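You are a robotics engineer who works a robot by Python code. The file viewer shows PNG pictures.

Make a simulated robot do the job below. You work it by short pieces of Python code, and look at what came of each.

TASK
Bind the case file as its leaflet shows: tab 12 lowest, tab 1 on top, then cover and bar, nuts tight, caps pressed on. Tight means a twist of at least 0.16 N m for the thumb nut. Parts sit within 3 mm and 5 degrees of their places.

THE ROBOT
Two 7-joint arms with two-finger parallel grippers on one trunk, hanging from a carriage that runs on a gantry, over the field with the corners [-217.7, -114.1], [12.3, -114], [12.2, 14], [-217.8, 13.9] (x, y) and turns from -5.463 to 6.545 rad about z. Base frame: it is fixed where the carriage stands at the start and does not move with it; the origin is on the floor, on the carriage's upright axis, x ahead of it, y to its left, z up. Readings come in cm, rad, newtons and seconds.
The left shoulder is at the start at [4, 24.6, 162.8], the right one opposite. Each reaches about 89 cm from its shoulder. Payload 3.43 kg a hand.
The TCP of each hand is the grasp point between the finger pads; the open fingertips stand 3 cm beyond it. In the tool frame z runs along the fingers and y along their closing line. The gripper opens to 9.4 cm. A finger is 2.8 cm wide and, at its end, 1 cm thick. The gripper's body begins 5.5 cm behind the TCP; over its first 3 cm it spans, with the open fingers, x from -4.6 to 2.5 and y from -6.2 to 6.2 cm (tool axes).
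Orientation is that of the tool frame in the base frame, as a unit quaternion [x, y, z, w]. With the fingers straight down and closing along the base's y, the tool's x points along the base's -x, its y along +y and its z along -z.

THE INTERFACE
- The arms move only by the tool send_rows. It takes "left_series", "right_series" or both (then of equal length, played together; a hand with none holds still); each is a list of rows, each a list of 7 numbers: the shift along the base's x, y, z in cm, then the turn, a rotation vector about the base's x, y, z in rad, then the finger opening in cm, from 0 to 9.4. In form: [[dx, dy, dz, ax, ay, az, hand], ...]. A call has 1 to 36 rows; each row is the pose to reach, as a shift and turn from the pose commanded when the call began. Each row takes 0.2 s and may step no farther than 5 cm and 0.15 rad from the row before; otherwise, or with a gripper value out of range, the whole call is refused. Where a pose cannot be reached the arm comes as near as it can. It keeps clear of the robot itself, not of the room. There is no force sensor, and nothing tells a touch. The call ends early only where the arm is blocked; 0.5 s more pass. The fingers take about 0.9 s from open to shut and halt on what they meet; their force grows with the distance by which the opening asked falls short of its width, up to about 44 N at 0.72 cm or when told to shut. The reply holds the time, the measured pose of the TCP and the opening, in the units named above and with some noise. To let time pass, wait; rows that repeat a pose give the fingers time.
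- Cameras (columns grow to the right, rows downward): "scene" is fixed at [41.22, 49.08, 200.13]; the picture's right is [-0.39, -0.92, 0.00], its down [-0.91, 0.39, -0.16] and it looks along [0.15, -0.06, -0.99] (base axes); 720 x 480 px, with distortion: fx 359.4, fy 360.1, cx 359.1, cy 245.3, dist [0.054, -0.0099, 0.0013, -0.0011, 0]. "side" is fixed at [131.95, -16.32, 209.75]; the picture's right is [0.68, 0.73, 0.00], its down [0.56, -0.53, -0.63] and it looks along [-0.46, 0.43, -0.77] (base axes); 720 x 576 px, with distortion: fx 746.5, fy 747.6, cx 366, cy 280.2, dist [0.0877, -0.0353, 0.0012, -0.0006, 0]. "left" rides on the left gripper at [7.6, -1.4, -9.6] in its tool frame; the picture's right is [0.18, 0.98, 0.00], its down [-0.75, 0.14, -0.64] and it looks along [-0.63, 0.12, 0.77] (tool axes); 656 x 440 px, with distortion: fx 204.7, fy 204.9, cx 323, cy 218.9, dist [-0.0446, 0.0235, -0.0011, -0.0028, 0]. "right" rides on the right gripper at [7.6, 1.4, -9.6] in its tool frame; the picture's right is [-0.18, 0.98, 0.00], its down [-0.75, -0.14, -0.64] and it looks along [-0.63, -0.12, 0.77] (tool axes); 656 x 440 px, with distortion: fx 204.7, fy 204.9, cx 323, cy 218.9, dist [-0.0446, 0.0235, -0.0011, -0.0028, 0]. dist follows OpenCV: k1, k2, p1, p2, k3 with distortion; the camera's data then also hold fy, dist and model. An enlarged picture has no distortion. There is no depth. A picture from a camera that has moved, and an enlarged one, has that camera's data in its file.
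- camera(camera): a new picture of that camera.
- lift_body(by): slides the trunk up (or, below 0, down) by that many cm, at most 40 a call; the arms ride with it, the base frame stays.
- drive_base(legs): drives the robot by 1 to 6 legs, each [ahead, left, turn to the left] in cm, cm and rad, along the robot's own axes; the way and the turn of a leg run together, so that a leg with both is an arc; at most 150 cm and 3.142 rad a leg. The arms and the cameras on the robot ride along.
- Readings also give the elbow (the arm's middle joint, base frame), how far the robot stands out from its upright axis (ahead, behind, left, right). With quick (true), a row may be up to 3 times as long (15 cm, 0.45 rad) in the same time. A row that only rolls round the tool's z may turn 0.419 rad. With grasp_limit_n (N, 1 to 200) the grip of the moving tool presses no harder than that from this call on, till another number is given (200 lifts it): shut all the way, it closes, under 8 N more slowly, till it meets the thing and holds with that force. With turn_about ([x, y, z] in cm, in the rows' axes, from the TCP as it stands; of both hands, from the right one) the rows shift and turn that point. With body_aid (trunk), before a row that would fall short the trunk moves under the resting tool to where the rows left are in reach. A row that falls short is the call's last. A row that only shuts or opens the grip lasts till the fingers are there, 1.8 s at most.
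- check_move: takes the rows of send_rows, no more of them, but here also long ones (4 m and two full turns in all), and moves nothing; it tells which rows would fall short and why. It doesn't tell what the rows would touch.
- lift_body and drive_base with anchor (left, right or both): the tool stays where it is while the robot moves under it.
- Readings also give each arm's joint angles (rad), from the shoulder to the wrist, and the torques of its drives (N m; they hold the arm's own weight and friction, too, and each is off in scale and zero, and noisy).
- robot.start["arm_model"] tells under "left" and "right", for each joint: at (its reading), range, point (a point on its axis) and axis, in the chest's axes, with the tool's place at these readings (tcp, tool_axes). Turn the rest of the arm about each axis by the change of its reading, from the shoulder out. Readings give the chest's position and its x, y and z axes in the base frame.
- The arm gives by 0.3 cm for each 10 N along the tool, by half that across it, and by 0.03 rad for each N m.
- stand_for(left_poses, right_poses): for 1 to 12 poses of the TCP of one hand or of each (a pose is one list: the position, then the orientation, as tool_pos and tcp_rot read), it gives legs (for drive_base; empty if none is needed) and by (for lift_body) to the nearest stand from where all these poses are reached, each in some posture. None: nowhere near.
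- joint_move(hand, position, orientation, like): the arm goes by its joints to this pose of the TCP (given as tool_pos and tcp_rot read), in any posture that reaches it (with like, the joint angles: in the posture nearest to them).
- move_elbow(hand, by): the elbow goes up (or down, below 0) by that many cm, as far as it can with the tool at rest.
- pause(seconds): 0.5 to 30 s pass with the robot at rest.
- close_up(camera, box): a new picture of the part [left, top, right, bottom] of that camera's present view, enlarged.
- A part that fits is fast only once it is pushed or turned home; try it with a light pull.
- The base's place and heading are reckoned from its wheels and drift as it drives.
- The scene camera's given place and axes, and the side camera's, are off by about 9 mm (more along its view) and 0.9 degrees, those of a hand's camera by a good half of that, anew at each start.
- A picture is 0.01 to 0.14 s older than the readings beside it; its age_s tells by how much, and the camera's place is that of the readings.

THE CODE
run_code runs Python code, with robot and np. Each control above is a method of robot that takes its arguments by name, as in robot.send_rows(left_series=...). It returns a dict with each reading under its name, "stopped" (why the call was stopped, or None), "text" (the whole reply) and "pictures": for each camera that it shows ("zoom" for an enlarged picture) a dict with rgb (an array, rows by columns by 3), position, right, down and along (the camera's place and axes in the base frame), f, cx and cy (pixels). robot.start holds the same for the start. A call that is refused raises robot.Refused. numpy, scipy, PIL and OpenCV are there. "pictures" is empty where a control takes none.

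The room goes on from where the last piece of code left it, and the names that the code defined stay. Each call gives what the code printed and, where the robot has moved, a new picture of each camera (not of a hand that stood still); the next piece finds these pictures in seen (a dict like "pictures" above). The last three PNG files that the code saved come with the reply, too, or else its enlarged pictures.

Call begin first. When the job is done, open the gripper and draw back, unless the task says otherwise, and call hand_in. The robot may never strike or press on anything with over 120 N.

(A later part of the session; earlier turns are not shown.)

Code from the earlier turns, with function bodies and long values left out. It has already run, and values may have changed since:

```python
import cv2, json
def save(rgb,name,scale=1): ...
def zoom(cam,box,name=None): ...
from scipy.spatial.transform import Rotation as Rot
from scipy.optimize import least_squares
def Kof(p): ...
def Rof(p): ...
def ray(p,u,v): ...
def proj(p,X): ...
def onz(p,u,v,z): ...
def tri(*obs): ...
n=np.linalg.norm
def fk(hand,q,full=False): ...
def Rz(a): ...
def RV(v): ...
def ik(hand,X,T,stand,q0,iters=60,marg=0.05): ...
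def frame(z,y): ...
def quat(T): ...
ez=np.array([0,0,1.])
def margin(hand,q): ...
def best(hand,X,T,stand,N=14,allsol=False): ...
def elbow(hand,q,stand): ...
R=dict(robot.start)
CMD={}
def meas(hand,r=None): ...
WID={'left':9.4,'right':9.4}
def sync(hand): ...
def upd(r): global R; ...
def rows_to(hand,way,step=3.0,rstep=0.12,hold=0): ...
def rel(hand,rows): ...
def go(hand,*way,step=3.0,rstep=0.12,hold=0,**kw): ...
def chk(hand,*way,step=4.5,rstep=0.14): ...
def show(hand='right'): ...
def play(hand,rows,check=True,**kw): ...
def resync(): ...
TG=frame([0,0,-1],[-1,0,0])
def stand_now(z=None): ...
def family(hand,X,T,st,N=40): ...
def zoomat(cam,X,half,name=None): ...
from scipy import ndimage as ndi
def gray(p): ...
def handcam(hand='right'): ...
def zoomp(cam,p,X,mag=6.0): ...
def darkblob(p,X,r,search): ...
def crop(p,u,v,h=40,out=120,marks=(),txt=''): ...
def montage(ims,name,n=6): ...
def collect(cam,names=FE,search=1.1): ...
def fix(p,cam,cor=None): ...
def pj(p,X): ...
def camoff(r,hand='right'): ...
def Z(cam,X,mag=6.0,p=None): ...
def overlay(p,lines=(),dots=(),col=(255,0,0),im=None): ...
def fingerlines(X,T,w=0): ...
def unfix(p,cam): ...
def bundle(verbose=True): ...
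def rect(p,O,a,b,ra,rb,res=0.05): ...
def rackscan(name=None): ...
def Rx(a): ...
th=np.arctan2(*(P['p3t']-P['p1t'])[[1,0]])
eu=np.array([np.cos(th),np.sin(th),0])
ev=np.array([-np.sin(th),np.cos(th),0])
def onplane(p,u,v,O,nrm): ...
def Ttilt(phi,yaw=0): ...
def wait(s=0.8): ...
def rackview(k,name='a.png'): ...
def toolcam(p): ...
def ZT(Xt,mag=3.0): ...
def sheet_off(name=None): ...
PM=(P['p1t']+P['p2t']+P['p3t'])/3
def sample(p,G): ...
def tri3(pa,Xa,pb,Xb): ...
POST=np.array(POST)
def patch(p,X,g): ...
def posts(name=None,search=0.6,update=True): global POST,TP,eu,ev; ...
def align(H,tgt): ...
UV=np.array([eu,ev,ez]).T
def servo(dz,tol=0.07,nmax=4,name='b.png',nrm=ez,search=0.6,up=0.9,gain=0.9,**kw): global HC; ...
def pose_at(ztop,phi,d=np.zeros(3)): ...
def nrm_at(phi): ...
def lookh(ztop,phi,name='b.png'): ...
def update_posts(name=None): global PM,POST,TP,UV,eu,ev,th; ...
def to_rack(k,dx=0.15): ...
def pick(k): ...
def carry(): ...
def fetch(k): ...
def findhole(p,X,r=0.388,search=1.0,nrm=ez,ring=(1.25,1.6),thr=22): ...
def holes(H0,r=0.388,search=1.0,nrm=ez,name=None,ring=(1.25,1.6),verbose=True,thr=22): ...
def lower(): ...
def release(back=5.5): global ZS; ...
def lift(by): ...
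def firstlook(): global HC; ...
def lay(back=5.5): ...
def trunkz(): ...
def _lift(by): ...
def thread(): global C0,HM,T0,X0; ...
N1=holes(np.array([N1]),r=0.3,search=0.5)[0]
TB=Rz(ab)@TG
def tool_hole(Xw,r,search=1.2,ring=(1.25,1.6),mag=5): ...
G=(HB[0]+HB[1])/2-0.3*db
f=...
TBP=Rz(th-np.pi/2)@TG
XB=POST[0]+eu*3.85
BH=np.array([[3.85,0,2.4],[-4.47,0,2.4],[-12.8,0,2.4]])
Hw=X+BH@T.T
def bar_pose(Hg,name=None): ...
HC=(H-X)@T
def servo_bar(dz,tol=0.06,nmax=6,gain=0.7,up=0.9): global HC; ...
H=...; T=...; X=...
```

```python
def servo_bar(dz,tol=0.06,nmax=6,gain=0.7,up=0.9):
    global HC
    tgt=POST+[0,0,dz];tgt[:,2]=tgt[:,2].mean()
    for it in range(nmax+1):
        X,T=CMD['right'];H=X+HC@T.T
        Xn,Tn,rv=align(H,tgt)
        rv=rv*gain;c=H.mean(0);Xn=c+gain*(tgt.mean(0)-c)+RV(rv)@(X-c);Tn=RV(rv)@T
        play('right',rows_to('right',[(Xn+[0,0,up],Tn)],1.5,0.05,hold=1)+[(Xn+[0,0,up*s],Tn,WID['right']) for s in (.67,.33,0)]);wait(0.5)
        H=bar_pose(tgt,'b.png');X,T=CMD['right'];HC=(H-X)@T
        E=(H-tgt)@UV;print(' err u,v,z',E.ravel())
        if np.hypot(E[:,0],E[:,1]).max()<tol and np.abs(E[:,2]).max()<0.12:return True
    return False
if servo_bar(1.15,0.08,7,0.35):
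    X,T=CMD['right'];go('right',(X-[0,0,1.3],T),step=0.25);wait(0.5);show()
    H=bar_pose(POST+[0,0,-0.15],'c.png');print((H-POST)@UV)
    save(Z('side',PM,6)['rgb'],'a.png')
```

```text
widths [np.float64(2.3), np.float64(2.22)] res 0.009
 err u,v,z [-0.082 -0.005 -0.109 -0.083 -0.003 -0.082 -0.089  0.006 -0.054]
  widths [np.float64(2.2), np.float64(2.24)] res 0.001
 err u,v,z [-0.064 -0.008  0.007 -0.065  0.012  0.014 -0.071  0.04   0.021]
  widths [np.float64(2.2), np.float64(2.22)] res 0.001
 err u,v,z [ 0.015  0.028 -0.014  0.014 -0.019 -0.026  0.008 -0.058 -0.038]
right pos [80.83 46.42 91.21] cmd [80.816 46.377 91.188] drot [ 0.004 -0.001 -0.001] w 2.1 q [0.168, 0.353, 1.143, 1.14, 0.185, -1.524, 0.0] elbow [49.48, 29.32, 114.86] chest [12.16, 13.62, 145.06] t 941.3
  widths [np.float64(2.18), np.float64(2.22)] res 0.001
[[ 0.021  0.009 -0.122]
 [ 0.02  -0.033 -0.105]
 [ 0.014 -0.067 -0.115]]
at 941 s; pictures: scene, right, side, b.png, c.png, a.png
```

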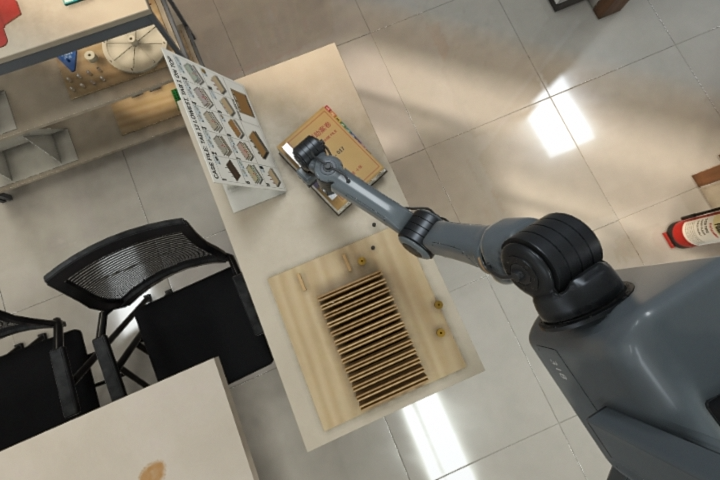

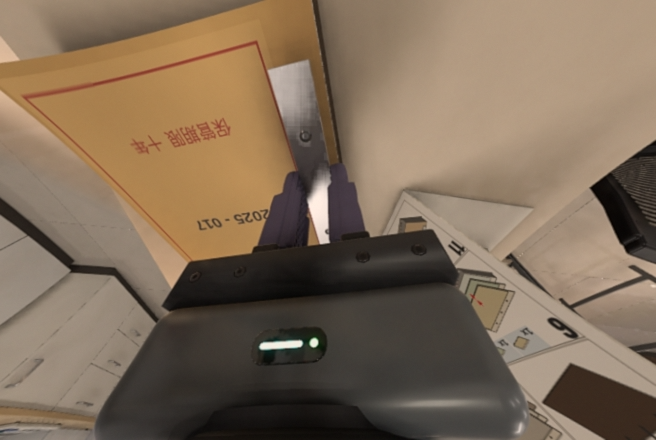

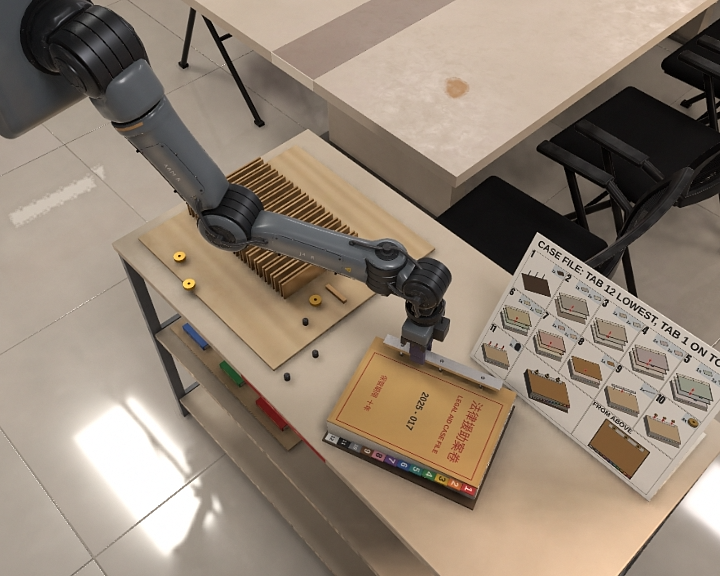

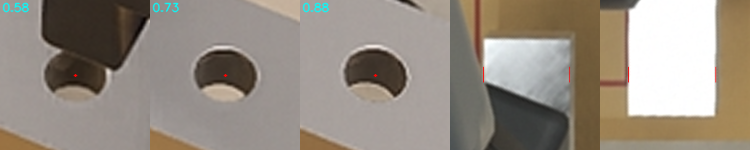

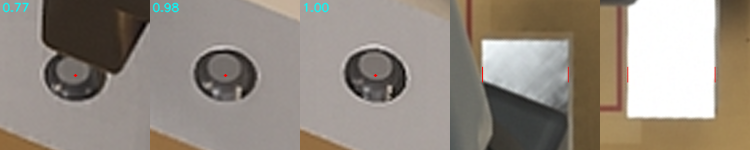

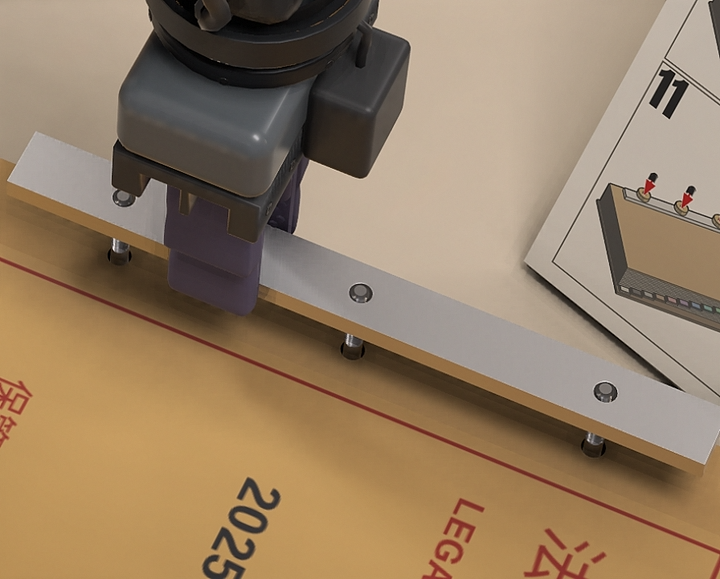

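```python
X,T=CMD['right'];go('right',(X-[0,0,2.35],T),step=0.3);wait(0.5);show()
H=bar_pose(POST+[0,0,-2.5]);print((H-POST)@UV)
X,T=CMD['right'];go('right',(X,T,3.4),hold=1);go('right',(X+[0,0,7],T),step=1.2)
TN=Rz(-0.9)@TG
go('right',([N1[0]+1,N1[1],92],TN,4.0));wait(0.5)
update_posts();Hb=holes(POST+[0,0,-2.55],r=0.37,search=0.4,name='b.png')
save(Z('side',PM,6)['rgb'],'a.png')
```

```text
right pos [80.91 46.41 88.93] cmd [80.816 46.377 88.838] drot [ 0.009 -0.01  -0.005] w 2.1 q [0.178, 0.353, 1.154, 1.07, 0.178, -1.445, 0.0] elbow [49.55, 29.4, 114.85] chest [12.15, 13.62, 145.06] t 943.7
  widths [np.float64(1.74), np.float64(2.24)] res 0.133
[[ 0.1    0.201 -2.691]
 [ 0.094  0.063 -2.411]
 [ 0.083 -0.066 -2.157]]
posts shift [-0.002  0.002 -0.   ] res 0.013 n 5
  hole [77.316 45.086 86.364] [0.02, 0.02] r 0.375 0.393 q 0.65 0.56
  hole [85.123 47.957 86.518] [0.02, 0.02] r 0.375 0.403 q 0.75 0.48
  hole [92.941 50.82  86.705] [0.02, 0.02] r 0.375 0.401 q 0.73 0.48
at 949 s; pictures: scene, right, side, b.png, a.png
```

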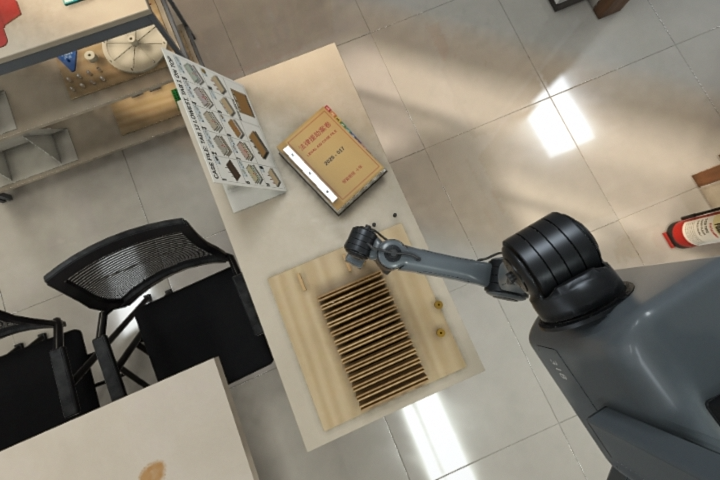

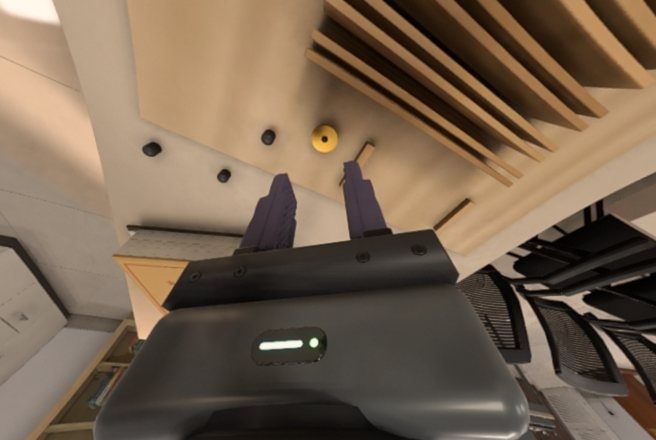

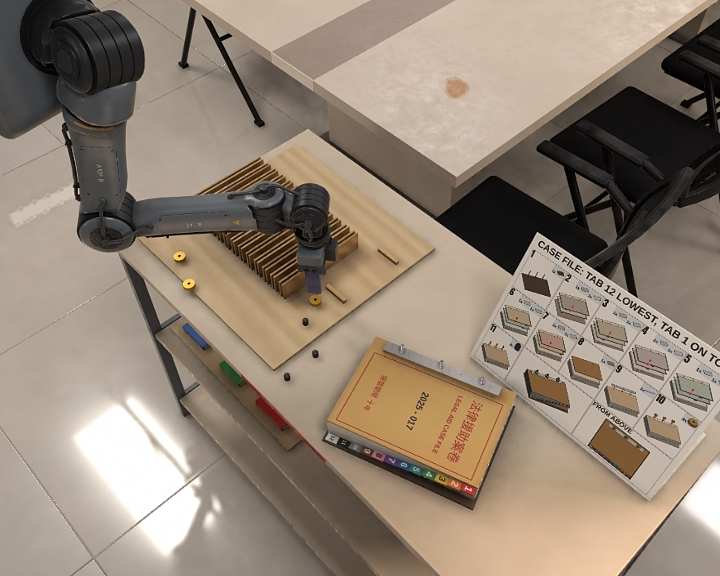

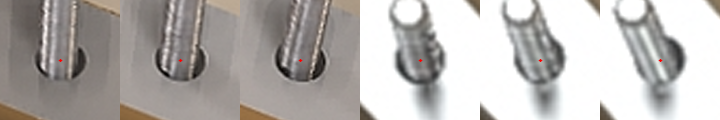

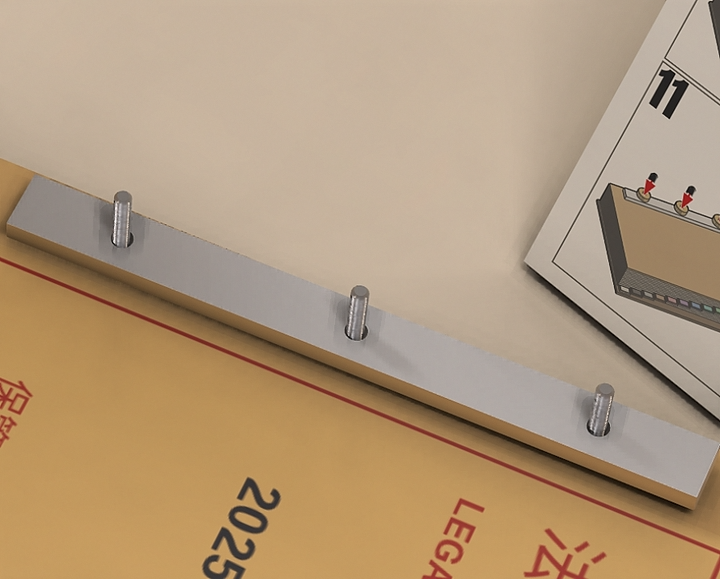

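```python
print((Hb-POST)@UV)
XQ=PM+eu*6.0
go('right',([66,44,95],TBP,3.2),([XQ[0],XQ[1],109],TBP),step=3);lift(-15);wait(0.5);show()
go('right',([XQ[0],XQ[1],89.1],TBP),step=1.0);wait(0.5);show()
def barview(name='a.png'):
    X,T=meas('right');p=ZT([1.5,0,3],3)
    im,A,B=rect(p,[0,0,X[2]-86.55],[0,1,0],[-1,0,0],(-3,3),(-5,2),0.02)
    for yy in (-WID['right']/2,0,WID['right']/2): cv2.line(im,(int((yy+3)/0.02),0),(int((yy+3)/0.02),700),(255,0,0),1)
    save(im,name)
barview('b.png');save(Z('side',PM+eu*4,6)['rgb'],'a.png')
```

```text
[[ 0.054  0.009 -2.482]
 [ 0.046 -0.026 -2.309]
 [ 0.043 -0.065 -2.131]]
right pos [90.88 50.04 94.08] cmd [90.695 50.056 94.   ] drot [ 0.     0.    -0.005] w 3.23 q [0.337, 0.724, 1.131, 1.005, -0.154, -1.792, 0.258] elbow [59.39, 32.83, 108.21] chest [12.17, 13.35, 129.91] t 956.0
right pos [91.02 50.05 89.15] cmd [90.695 50.056 89.1  ] drot [ 0.     0.    -0.005] w 3.23 q [0.318, 0.717, 1.126, 0.892, -0.14, -1.665, 0.255] elbow [59.12, 32.6, 107.9] chest [12.17, 13.35, 129.9] t 957.9
at 958 s; pictures: scene, right, left, side, b.png, a.png
```

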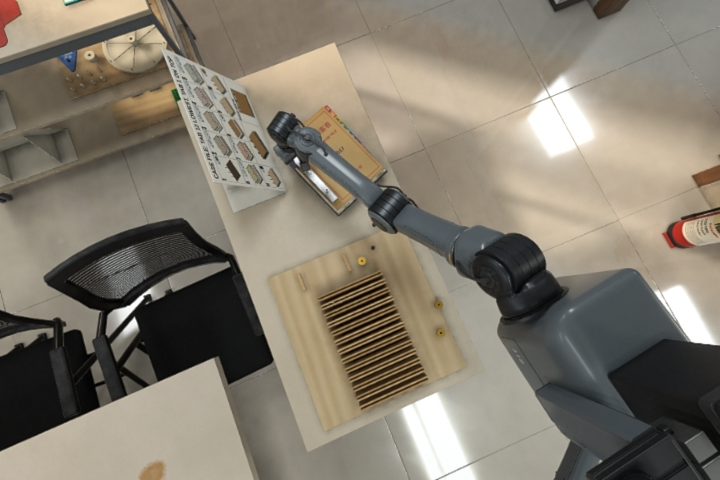

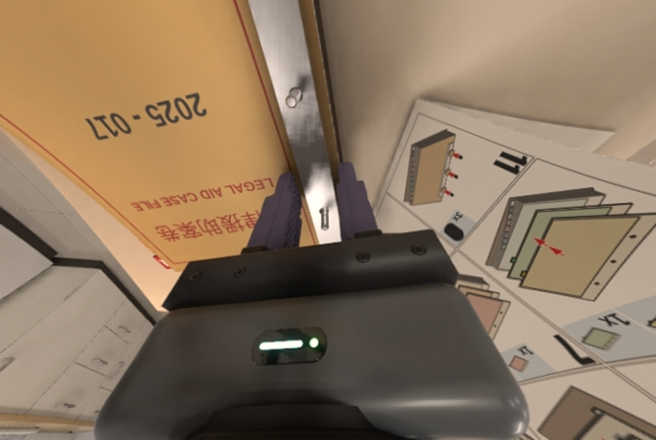

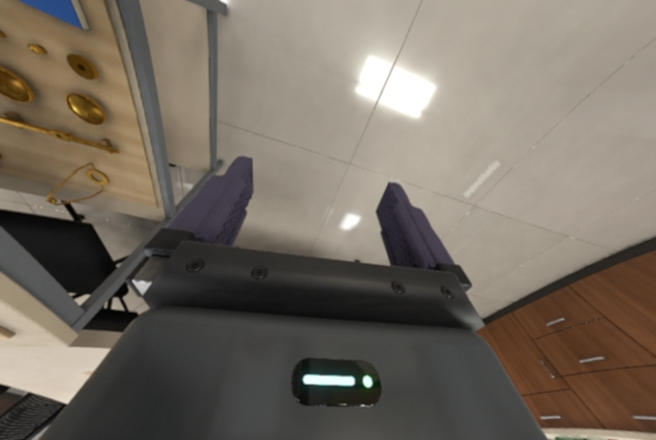

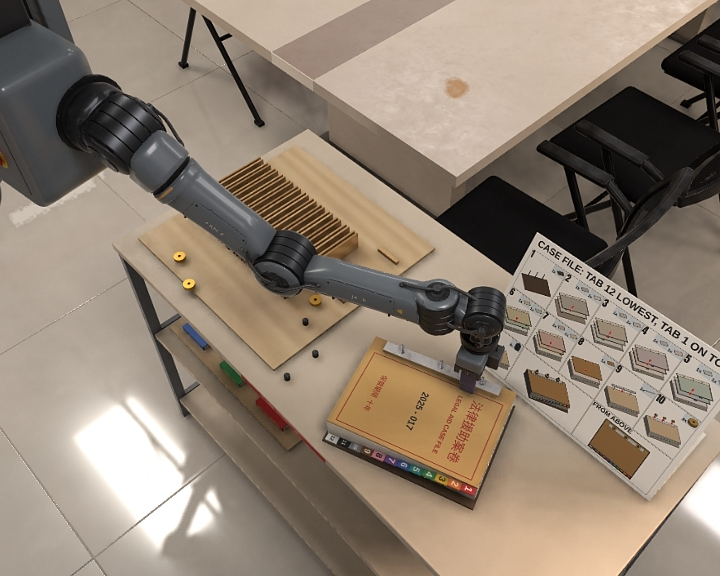

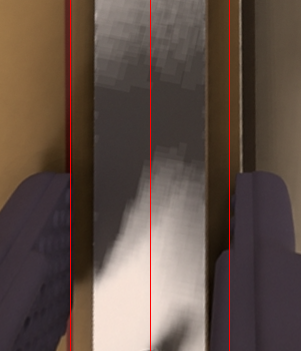

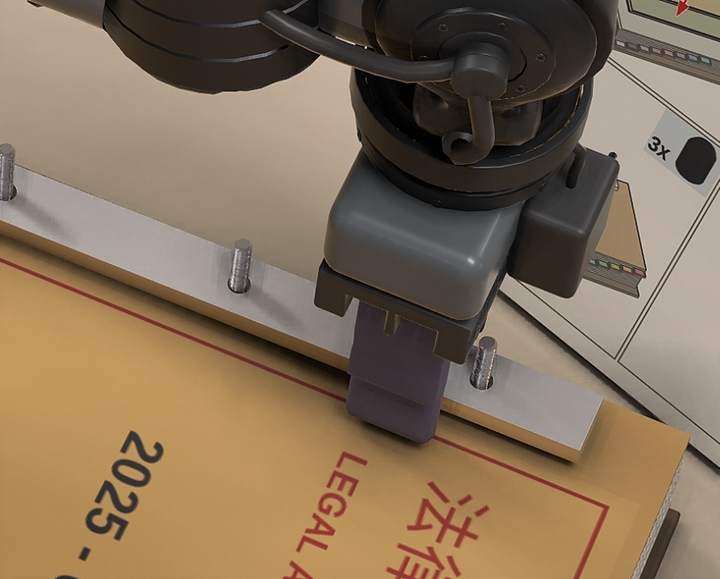

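```python
def bar_end():
    Xq=POST[2]+[0,0,-2.3];p=Z('side',Xq,6);f=findhole(p,Xq,0.37,0.5);e=(f[0]-Xq)@UV;return e,f[2],p
X,T=CMD['right'];X=X+[0,0,-0.15];ims=[]
for d in (0.3,0.42,0.52,0.6,0.68):
    go('right',(X+ev*d-eu*max(0,d-0.42)*0.4,T),step=0.08);wait(0.5);e,q,p=bar_end();print(d,e,q)
    uv,dd=pj(p,POST[2]+eu*1.2+[0,0,-2.3]);ims.append(crop(p,*uv,2.8*p['f']/dd,200))
    if e[1]<-0.03:break
montage(ims,'a.png',4);barview('b.png')
```

```text
0.3 [0.01  0.023 0.   ] 0.625
0.42 [0.011 0.021 0.   ] 0.625
0.52 [0.01  0.022 0.   ] 0.625
0.6 [ 0.083 -0.142  0.   ] 0.625
at 963 s; pictures: scene, right, side, a.png, b.png
```

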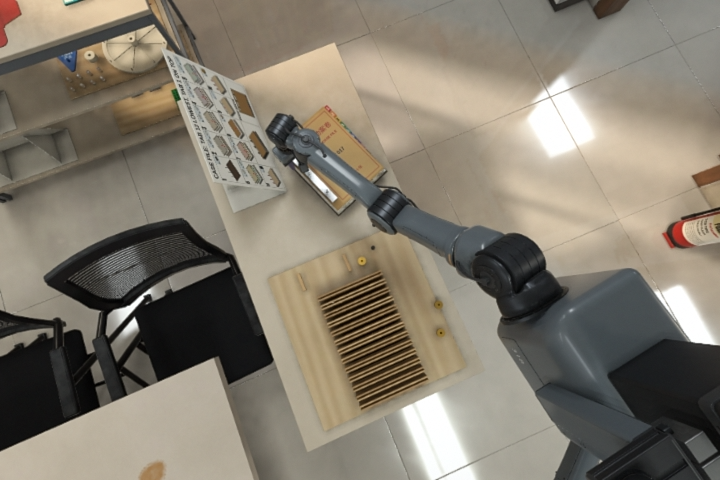

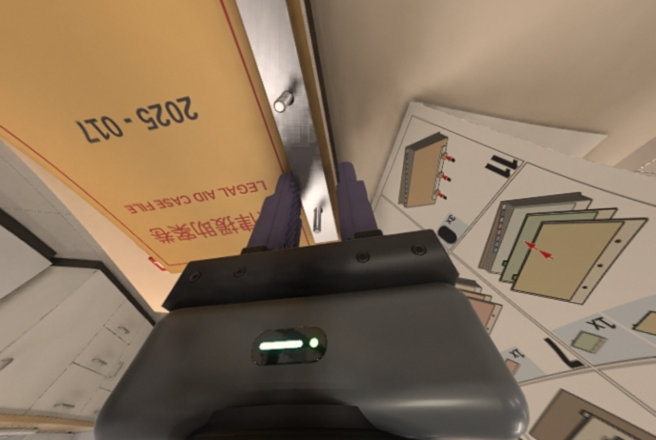

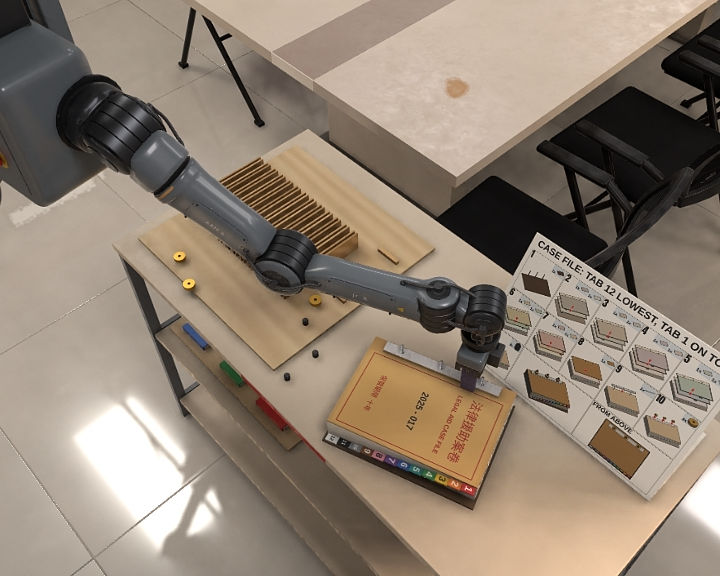

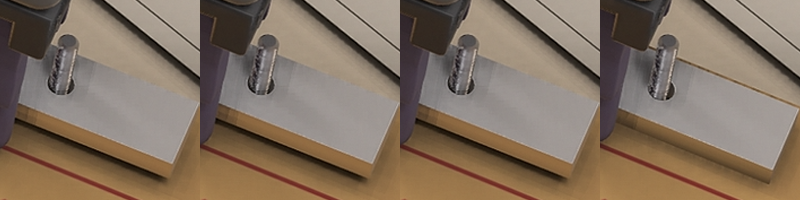

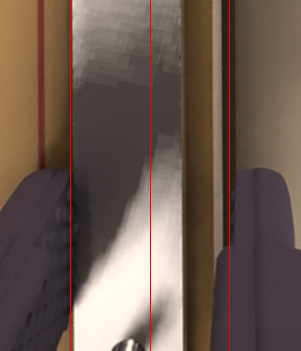

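```python
go('right',(X,T),step=0.3);go('right',(X+[0,0,4.5],T),step=1.0);lift(145-trunkz())
go('right',([66,44,95],Rz(-0.6)@TG,3.8),([N1[0],N1[1],90],TG),step=3);wait(0.6)
update_posts();Hb=holes(POST+[0,0,-2.55],r=0.37,search=0.4);print((Hb-POST)@UV)
f=tool_hole(N1,0.33,1.2);print(f[0]-N1,f[1],f[2]);show()
X,T=meas('right');save(ZT(f[1],6)['rgb'],'a.png')
```

```text
right hand would fall short: row 5, 6, 7, 8, 9, 10, 11, 12, 13, 14, 15 (row 5: the arm would meet the robot's body; short by 2.5 cm and 0.052 rad; another posture of the arm reaches the last pose; with body_aid the robot looks for a place from which the rows are in reach)
Traceback (most recent call last):
  File "code71", line 2, in <module>
    go('right',([66,44,95],Rz(-0.6)@TG,3.8),([N1[0],N1[1],90],TG),step=3);wait(0.6)
    ~~^^^^^^^^^^^^^^^^^^^^^^^^^^^^^^^^^^^^^^^^^^^^^^^^^^^^^^^^^^^^^^^^^^^
  File "code8", line 37, in go
    def go(hand,*way,step=3.0,rstep=0.12,hold=0,**kw): return play(hand,rows_to(hand,way,step,rstep,hold),**kw)
                                                              ~~~~^^^^^^^^^^^^^^^^^^^^^^^^^^^^^^^^^^^^^^^^^^^^^
  File "code9", line 7, in play
    if 'short' in t: print(t); raise RuntimeError('check failed')
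                               ^^^^^^^^^^^^^^^^^^^^^^^^^^^^^^^^^^
RuntimeError: check failed
at 968 s; pictures: scene, right, left, side
```

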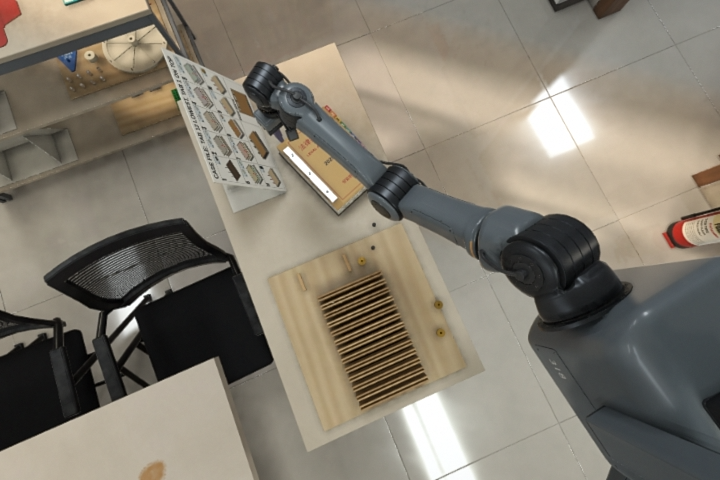

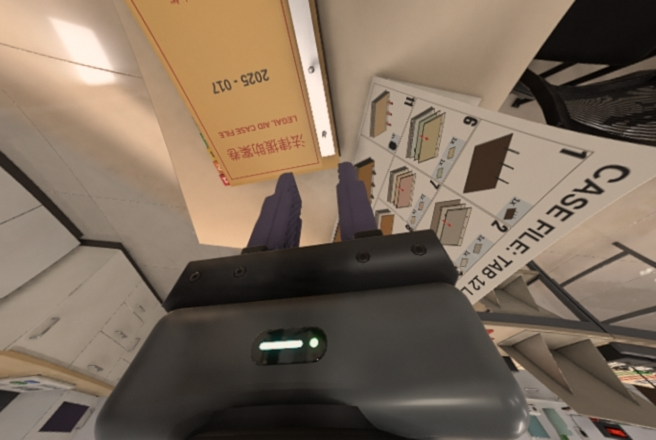

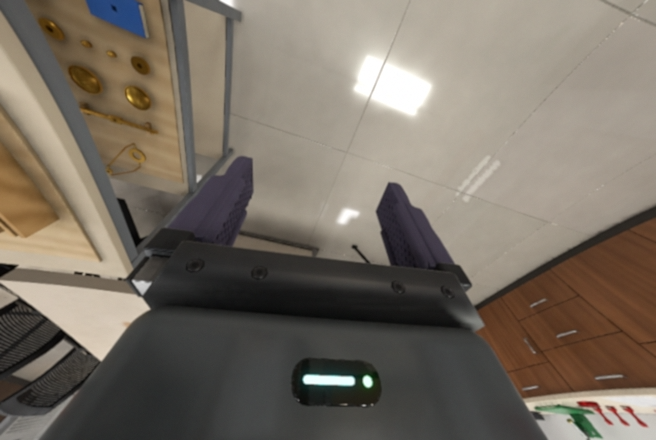

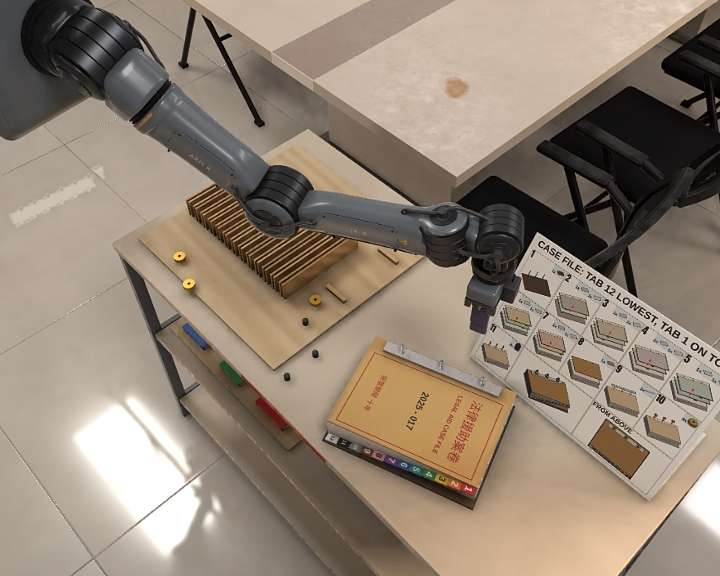

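```python
go('right',([83,47,98],TBP,3.8),([66,44,94],Rz(-0.6)@TG),([N1[0],N1[1],90],TG),step=3);wait(0.6)
update_posts();Hb=holes(POST+[0,0,-2.55],r=0.37,search=0.4);print((Hb-POST)@UV)
f=tool_hole(N1,0.33,1.2);print(f[0]-N1,f[1],f[2]);show()
X,T=meas('right');save(ZT(f[1],6)['rgb'],'a.png')
```

```text
posts shift [ 0.006 -0.    -0.   ] res 0.009 n 5
  hole [77.336 45.105 86.289] [0.02, 0.02] r 0.374 0.390 q 0.65 0.54
  hole [85.128 48.015 86.286] [0.02, 0.02] r 0.376 0.394 q 0.69 0.52
  hole [92.928 50.93  86.269] [0.02, 0.02] r 0.375 0.394 q 0.62 0.52
[[ 0.074  0.022 -2.557]
 [ 0.066  0.028 -2.541]
 [ 0.064  0.045 -2.567]]
[0.113 0.096 0.   ] [-0.054  0.182  8.1  ] 1.0
right pos [53.09 43.29 90.08] cmd [52.783 43.282 90.   ] drot [0.004 0.001 0.   ] w 3.79 q [-0.098, -0.232, 1.051, 1.836, -1.03, -1.6, 0.101] elbow [31.0, 18.09, 111.36] chest [12.16, 13.52, 144.97] t 973.1
at 973 s; pictures: scene, right, side, a.png
```

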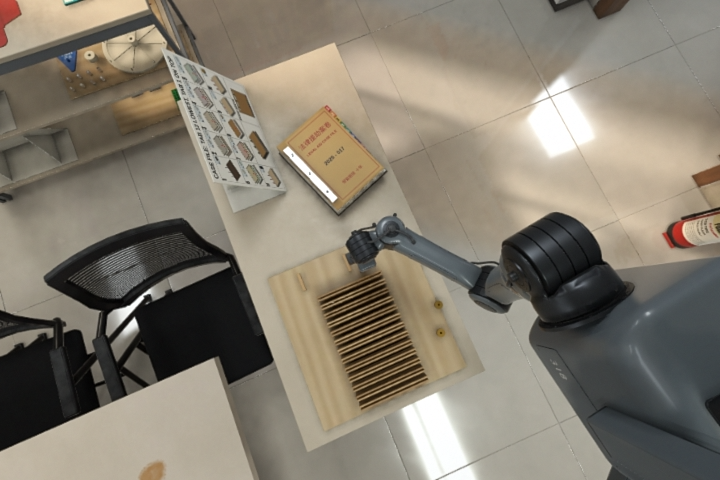

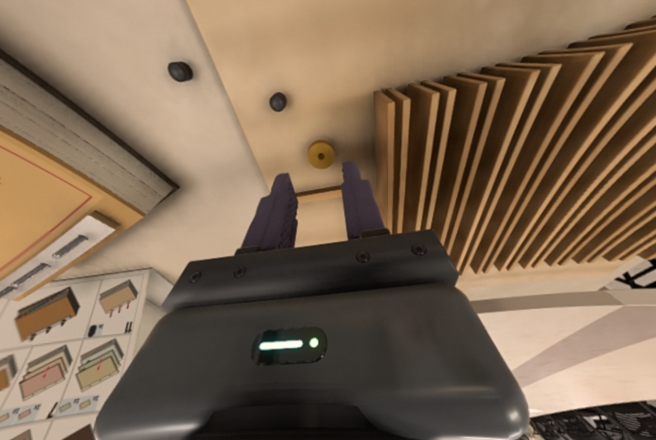

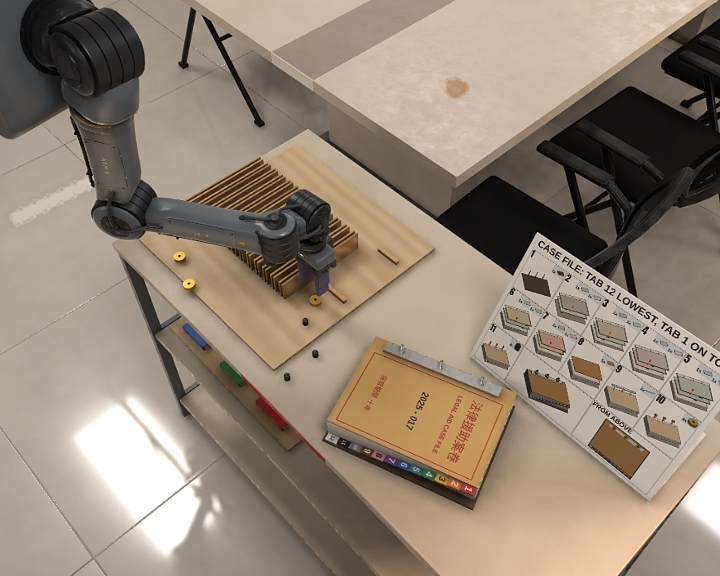

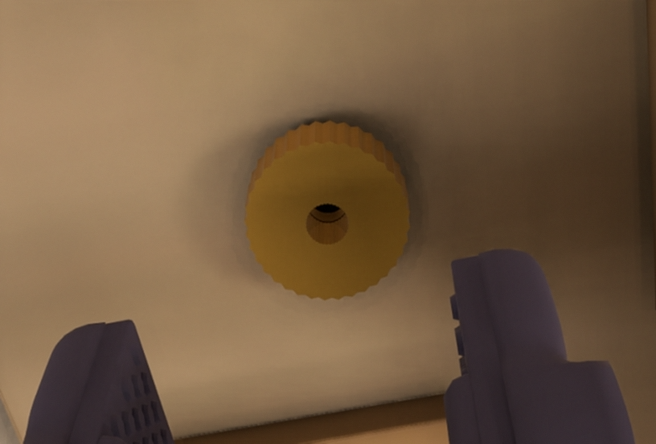

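```python
def roll(ang,dz=0.0,w=None,rs=0.4,check=True,hold=0,about=None,**kw):
    X,T=CMD['right'];w=WID['right'] if w is None else w;m=int(np.ceil(abs(ang)/rs));rows=[]
    for i in range(1,m+1):
        s=i/m;Rm=RV(T[:,2]*ang*s);d=np.array([0,0,dz*s])
        if about is not None:o=T@np.r_[about[:2],0];d=d+o-Rm@o
        rows.append([float(a) for a in np.r_[d,T[:,2]*ang*s,w]])
    rows+=[rows[-1]]*hold
    if check:
        t=robot.check_move(right_series=rows)['text']
        if 'short' in t:print(t);raise RuntimeError('check failed')
    r=upd(robot.send_rows(right_series=rows,**kw));CMD['right']=(X+d,Rm@T);WID['right']=w
    Xm,Tm=meas('right');ea=n(Rot.from_matrix(Tm@CMD['right'][1].T).as_rotvec())
    if r.get('stopped') or ea>0.1 or n(Xm-CMD['right'][0])>0.8:print('OFF',r['text']);raise RuntimeError('roll short')
    return r
go('right',([N1[0]-0.15,N1[1],85.7],TG),step=1.0);wait(0.5)
AX=[];a0=0
for a in (0,-1.3,-2.6,-1.3,0,1.3,2.6,1.3,0):
    if a!=a0:roll(a-a0);wait(0.5)
    a0=a;f=tool_hole(N1,0.33,0.5);AX.append(np.r_[a,f[1]]);print(a,f[1],round(f[2],2),R['right_tool_pos'],R['right_joint angles'],R['right_joint torques'][6])
AX=np.array(AX);print(R['text'])
```

```text
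0 [-0.037  0.011  3.809] 0.98 [52.76, 43.38, 85.79] [-0.239, -0.094, 0.838, 1.712, -0.915, -1.422, 0.211] 0.0
-1.3 [-0.025  0.005  3.799] 1.0 [52.73, 43.34, 85.78] [-0.332, 0.211, 0.597, 1.639, -1.309, -1.201, -0.403] 0.06
-2.6 [-0.017  0.096  3.849] 0.73 [52.68, 43.33, 85.83] [-0.433, 0.562, 0.255, 1.663, -1.222, -0.915, -1.34] 0.06
-1.3 [0.089 0.055 3.789] 1.0 [52.71, 43.31, 85.77] [-0.335, 0.22, 0.586, 1.644, -1.314, -1.197, -0.382] 0.06
0 [-0.099 -0.102  3.789] 0.98 [52.77, 43.23, 85.77] [-0.239, -0.089, 0.836, 1.712, -0.951, -1.424, 0.25] 0.02
1.3 [-0.181 -0.024  3.669] 1.0 [52.61, 43.41, 85.65] [-0.237, -0.199, 0.787, 1.772, -0.288, -1.464, 0.915] 0.04
2.6 [-0.107  0.184  3.619] 1.0 [52.52, 43.27, 85.6] [-0.201, -0.232, 0.702, 1.768, 0.384, -1.459, 1.625] -0.02
1.3 [-0.199  0.017  3.789] 1.0 [52.54, 43.35, 85.77] [-0.243, -0.195, 0.787, 1.773, -0.323, -1.459, 0.951] 0.04
0 [-0.05  -0.122  3.769] 0.96 [52.58, 43.34, 85.75] [-0.246, -0.072, 0.82, 1.702, -0.976, -1.412, 0.291] 0.05
clock: 989.2
left_tool_pos: [-28.3, 30.01, 100.04]
left_tcp_rot: [0.755, -0.656, 0.0, 0.0]
left_width: 9.41
left_joint angles: [-0.48, -0.168, 0.445, 2.299, 0.279, -1.805, -0.742]
left_joint torques: [0.21, 3.0, 0.63, 6.49, -0.1, 0.0, -0.07]
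left_elbow: [-6.43, 1.93, 113.96]
right_tool_pos: [52.58, 43.34, 85.75]
right_tcp_rot: [0.708, -0.707, -0.001, 0.001]
right_width: 3.79
right_joint angles: [-0.246, -0.072, 0.82, 1.702, -0.976, -1.412, 0.291]
right_joint torques: [3.18, 3.77, 1.23, 7.12, 0.07, -0.1, 0.05]
right_elbow: [36.9, 14.68, 111.55]
trunk travel left (down, up): [-60.3, 17.8]
robot x, y, heading: [11.99, 13.38, 1.708]
stands out: [28.8, 16.6, 44.2, 49.7]
chest position: [12.13, 13.47, 145.01]
chest axes: [[-0.1365, 0.9906, 0.0], [-0.9906, -0.1365, 0.0], [0.0, 0.0, 1.0]]
at 989 s; pictures: scene, right, side, 1412_zoom.png, 1416_zoom.png, 1420_zoom.png
```

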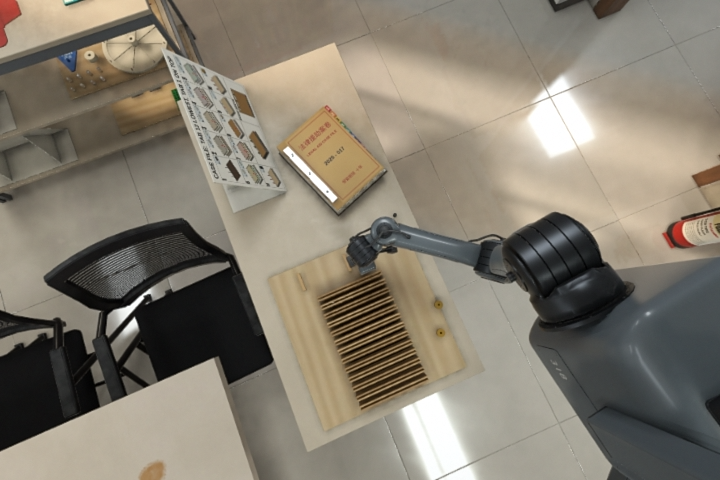

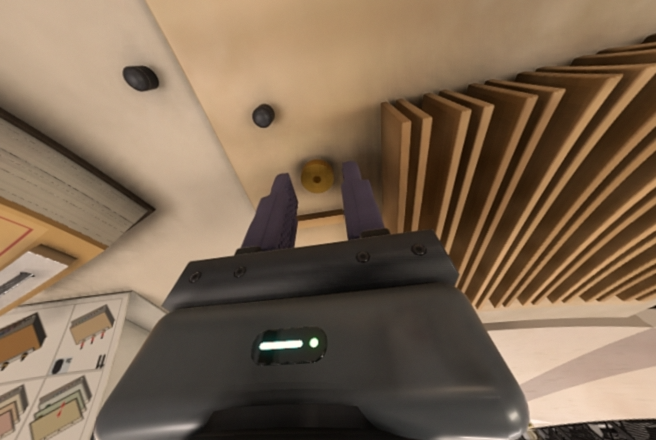

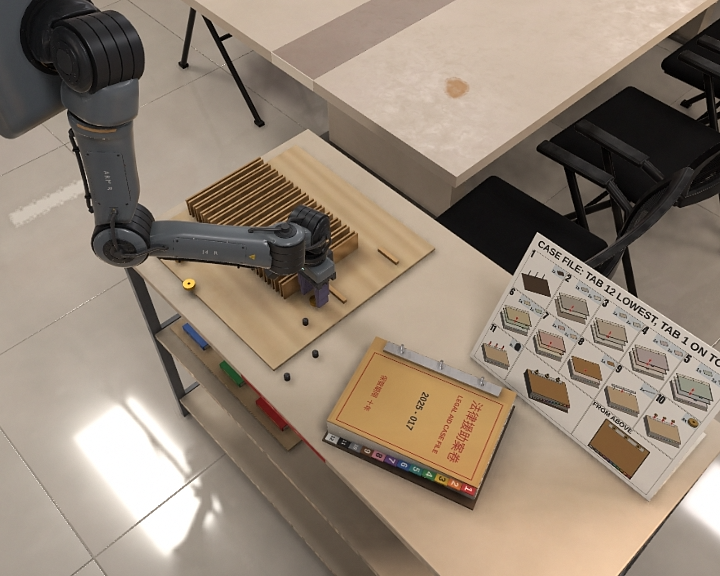

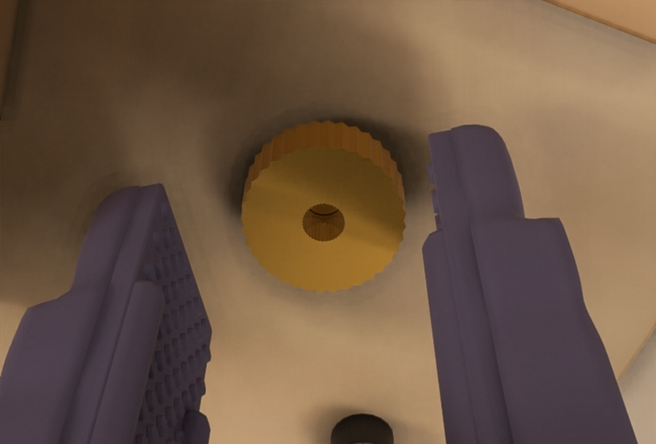

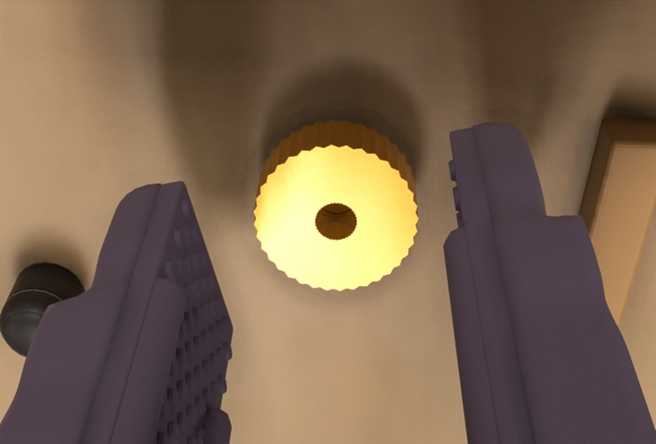

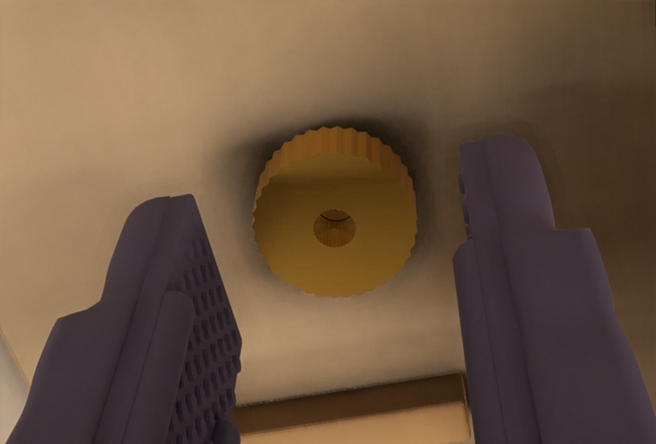

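```python
def nut_in_tool(zg=2.05,name=None,search=0.5):
    Xt=np.array([0,0,zg]);p=ZT(Xt,6);f=findhole(p,Xt,0.33,search,np.array([0,0,-1.]))
    im,A,B=rect(p,f[0],[0,1,0],[-1,0,0],(-2,2),(-2.4,1.8),0.01)
    if name:
        im=np.clip(im*1.3,0,255).astype(np.uint8);cv2.circle(im,(200,240),132,(255,0,0),1,cv2.LINE_AA);cv2.circle(im,(200,240),33,(255,0,0),1,cv2.LINE_AA);save(im,name)
    return f
X,T=CMD['right'];X=X+T@[0,-0.06,0]
go('right',([X[0],X[1],84.0],T),step=0.4);wait(0.5);show()
X,T=meas('right');print(nut_in_tool(X[2]-82.0))
go('right',(None,None,0.0),hold=2,grasp_limit_n=15);show();print(nut_in_tool(X[2]-82.0))
X,T=CMD['right'];go('right',(X+[0,0,6],T),step=1.0);wait(0.5);show();print(nut_in_tool(2.05,'a.png'))
X,T=meas('right');save(Z('side',X+[0,0,-2],6)['rgb'],'b.png')
```

```text
right pos [52.65 43.3  84.08] cmd [52.693 43.282 84.   ] drot [0. 0. 0.] w 3.79 q [-0.284, -0.017, 0.742, 1.651, -0.901, -1.344, 0.3] elbow [38.54, 13.8, 111.93] chest [12.13, 13.47, 145.01] t 990.9
(array([-0.033, -0.075,  2.08 ]), np.float64(0.3387647936517717), np.float64(1.0))
right pos [52.77 43.27 84.07] cmd [52.693 43.282 84.   ] drot [0.    0.003 0.   ] w 2.49 q [-0.284, -0.017, 0.745, 1.651, -0.902, -1.342, 0.3] elbow [38.54, 13.8, 111.93] chest [12.13, 13.47, 145.02] t 992.9
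(array([-0.065,  0.026,  2.08 ]), np.float64(0.33841288051948004), np.float64(0.9583333333333334))
right pos [52.67 43.34 90.08] cmd [52.693 43.282 90.   ] drot [0.    0.003 0.   ] w 2.49 q [-0.089, -0.229, 1.058, 1.831, -1.11, -1.607, 0.175] elbow [31.42, 18.83, 111.57] chest [12.13, 13.47, 145.01] t 995.1
(array([-0.048,  0.03 ,  2.05 ]), np.float64(0.3375202758200465), np.float64(1.0))
at 995 s; pictures: scene, right, side, a.png, b.png
```

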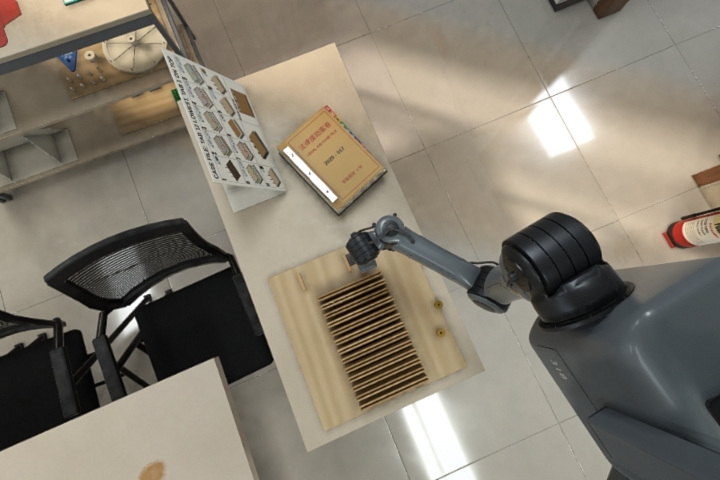

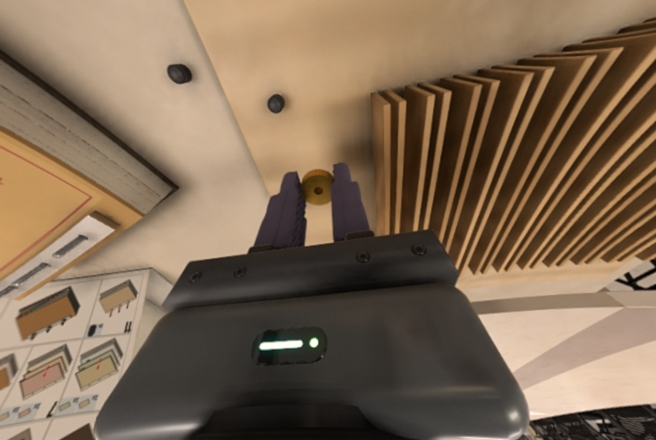

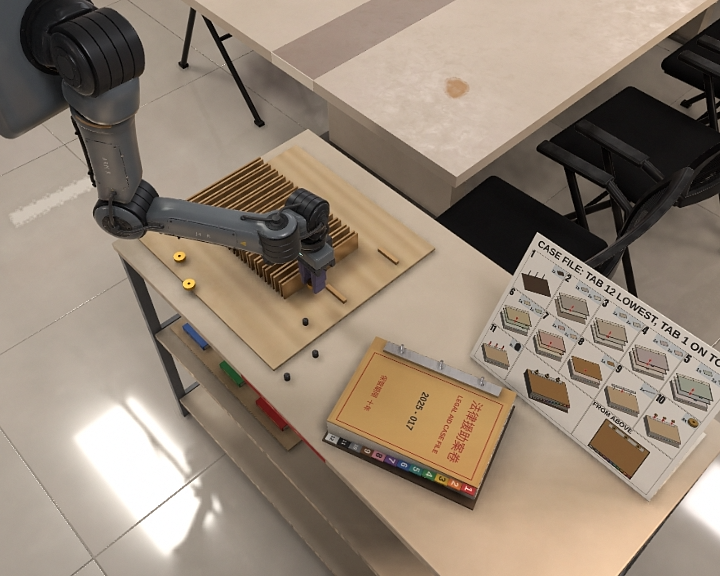

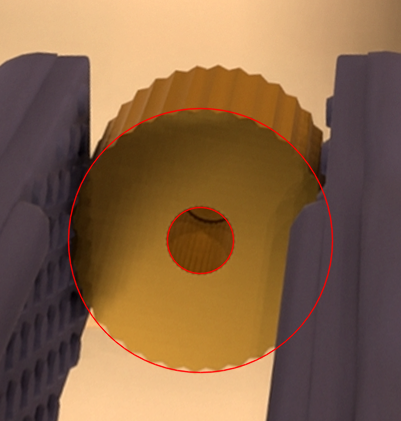

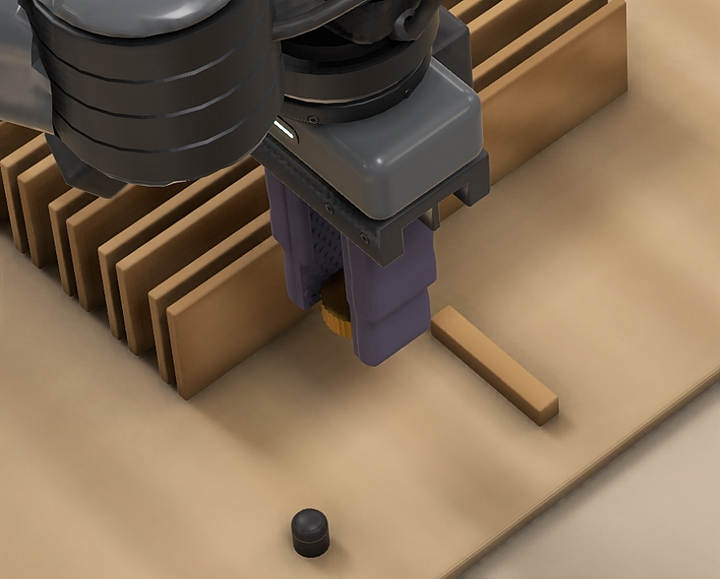

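```python
NT=np.array([-0.05,0.03,2.05]);BARH=Hb.copy();ZB=86.28
def to_post(i,zc,zt,T=None):
    T=TBP if T is None else T;dz=trunkz()-zc
    way=[([66,44,95],TBP)]
    if i>0:way.append(([80,46,96],TBP))
    way.append(([POST[i][0],POST[i][1],zt+dz],TBP))
    go('right',*way,step=3)
    if abs(dz)>0.5:lift(-dz)
    wait(0.6)
X,T=CMD['right'];go('right',([X[0]+3,X[1],94],Rz(-0.3)@T))
to_post(1,138,93.6);show()
X,T=meas('right')
p=ZT([3,0,5],3);save(overlay(p,dots=list((POST-X)@T)+list((BARH-X)@T)),'a.png')
p=ZT([0,0,5],6);save(np.clip(p['rgb']*1.5,0,255),'b.png')
save(Z('side',POST[1],6)['rgb'],'c.png')
```

```text
right hand would fall short: row 1, 2, 3 (row 1: the arm would meet the robot's body; short by 1.0 cm and 0.07 rad; another posture of the arm reaches the last pose; with body_aid the robot looks for a place from which the rows are in reach)
Traceback (most recent call last):
  File "code75", line 10, in <module>
    X,T=CMD['right'];go('right',([X[0]+3,X[1],94],Rz(-0.3)@T))
                     ~~^^^^^^^^^^^^^^^^^^^^^^^^^^^^^^^^^^^^^^^
  File "code8", line 37, in go
    def go(hand,*way,step=3.0,rstep=0.12,hold=0,**kw): return play(hand,rows_to(hand,way,step,rstep,hold),**kw)
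                                                              ~~~~^^^^^^^^^^^^^^^^^^^^^^^^^^^^^^^^^^^^^^^^^^^^^
  File "code9", line 7, in play
    if 'short' in t: print(t); raise RuntimeError('check failed')
                               ^^^^^^^^^^^^^^^^^^^^^^^^^^^^^^^^^^
RuntimeError: check failed
at 995 s; pictures: scene, side
```

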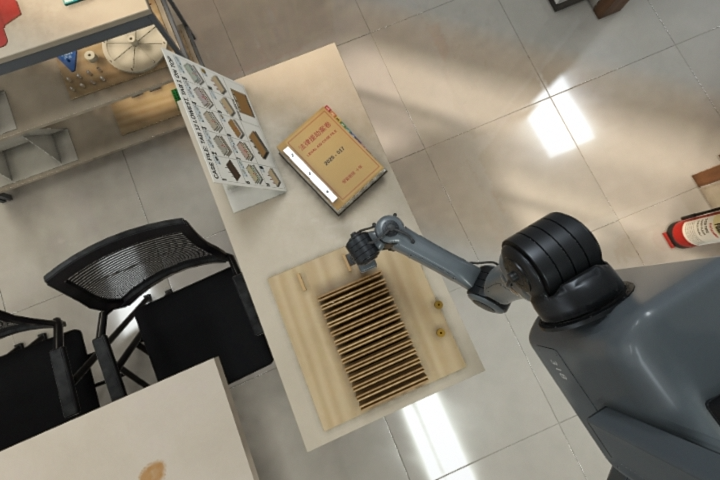

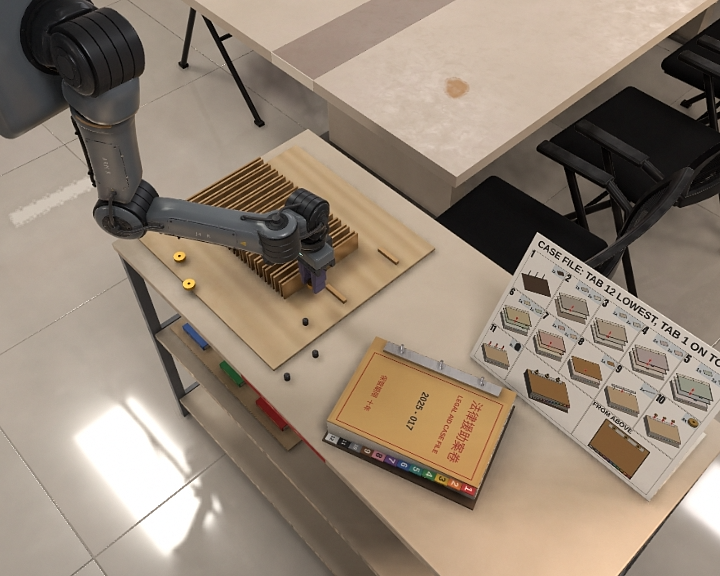

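```python
lift(4.5)
def to_post(i,zc,zt):
    dz=trunkz()-zc;k=trunkz()-145
    way=[([66,44,93+k],TBP)]
    if i>0:way.append(([80,46,96+k],TBP))
    way.append(([POST[i][0],POST[i][1],zt+dz],TBP))
    go('right',*way,step=3)
    if abs(dz)>0.5:lift(-dz)
    wait(0.6)
to_post(1,138,93.6);show()
X,T=meas('right')
p=ZT([3,0,5],3);save(overlay(p,dots=list((POST-X)@T)+list((BARH-X)@T)),'a.png')
p=ZT([0,0,5],6);save(np.clip(p['rgb']*1.5,0,255),'b.png')
save(Z('side',POST[1],6)['rgb'],'c.png')
```

```text
right pos [85.05 47.87 93.71] cmd [85.076 47.965 93.6  ] drot [ 0.002  0.002 -0.001] w 2.49 q [0.236, 0.524, 1.286, 1.133, -0.607, -1.724, 0.628] elbow [54.37, 30.75, 111.34] chest [12.16, 13.46, 138.05] t 1003.0
at 1003 s; pictures: scene, right, left, side, a.png, b.png, c.png
```

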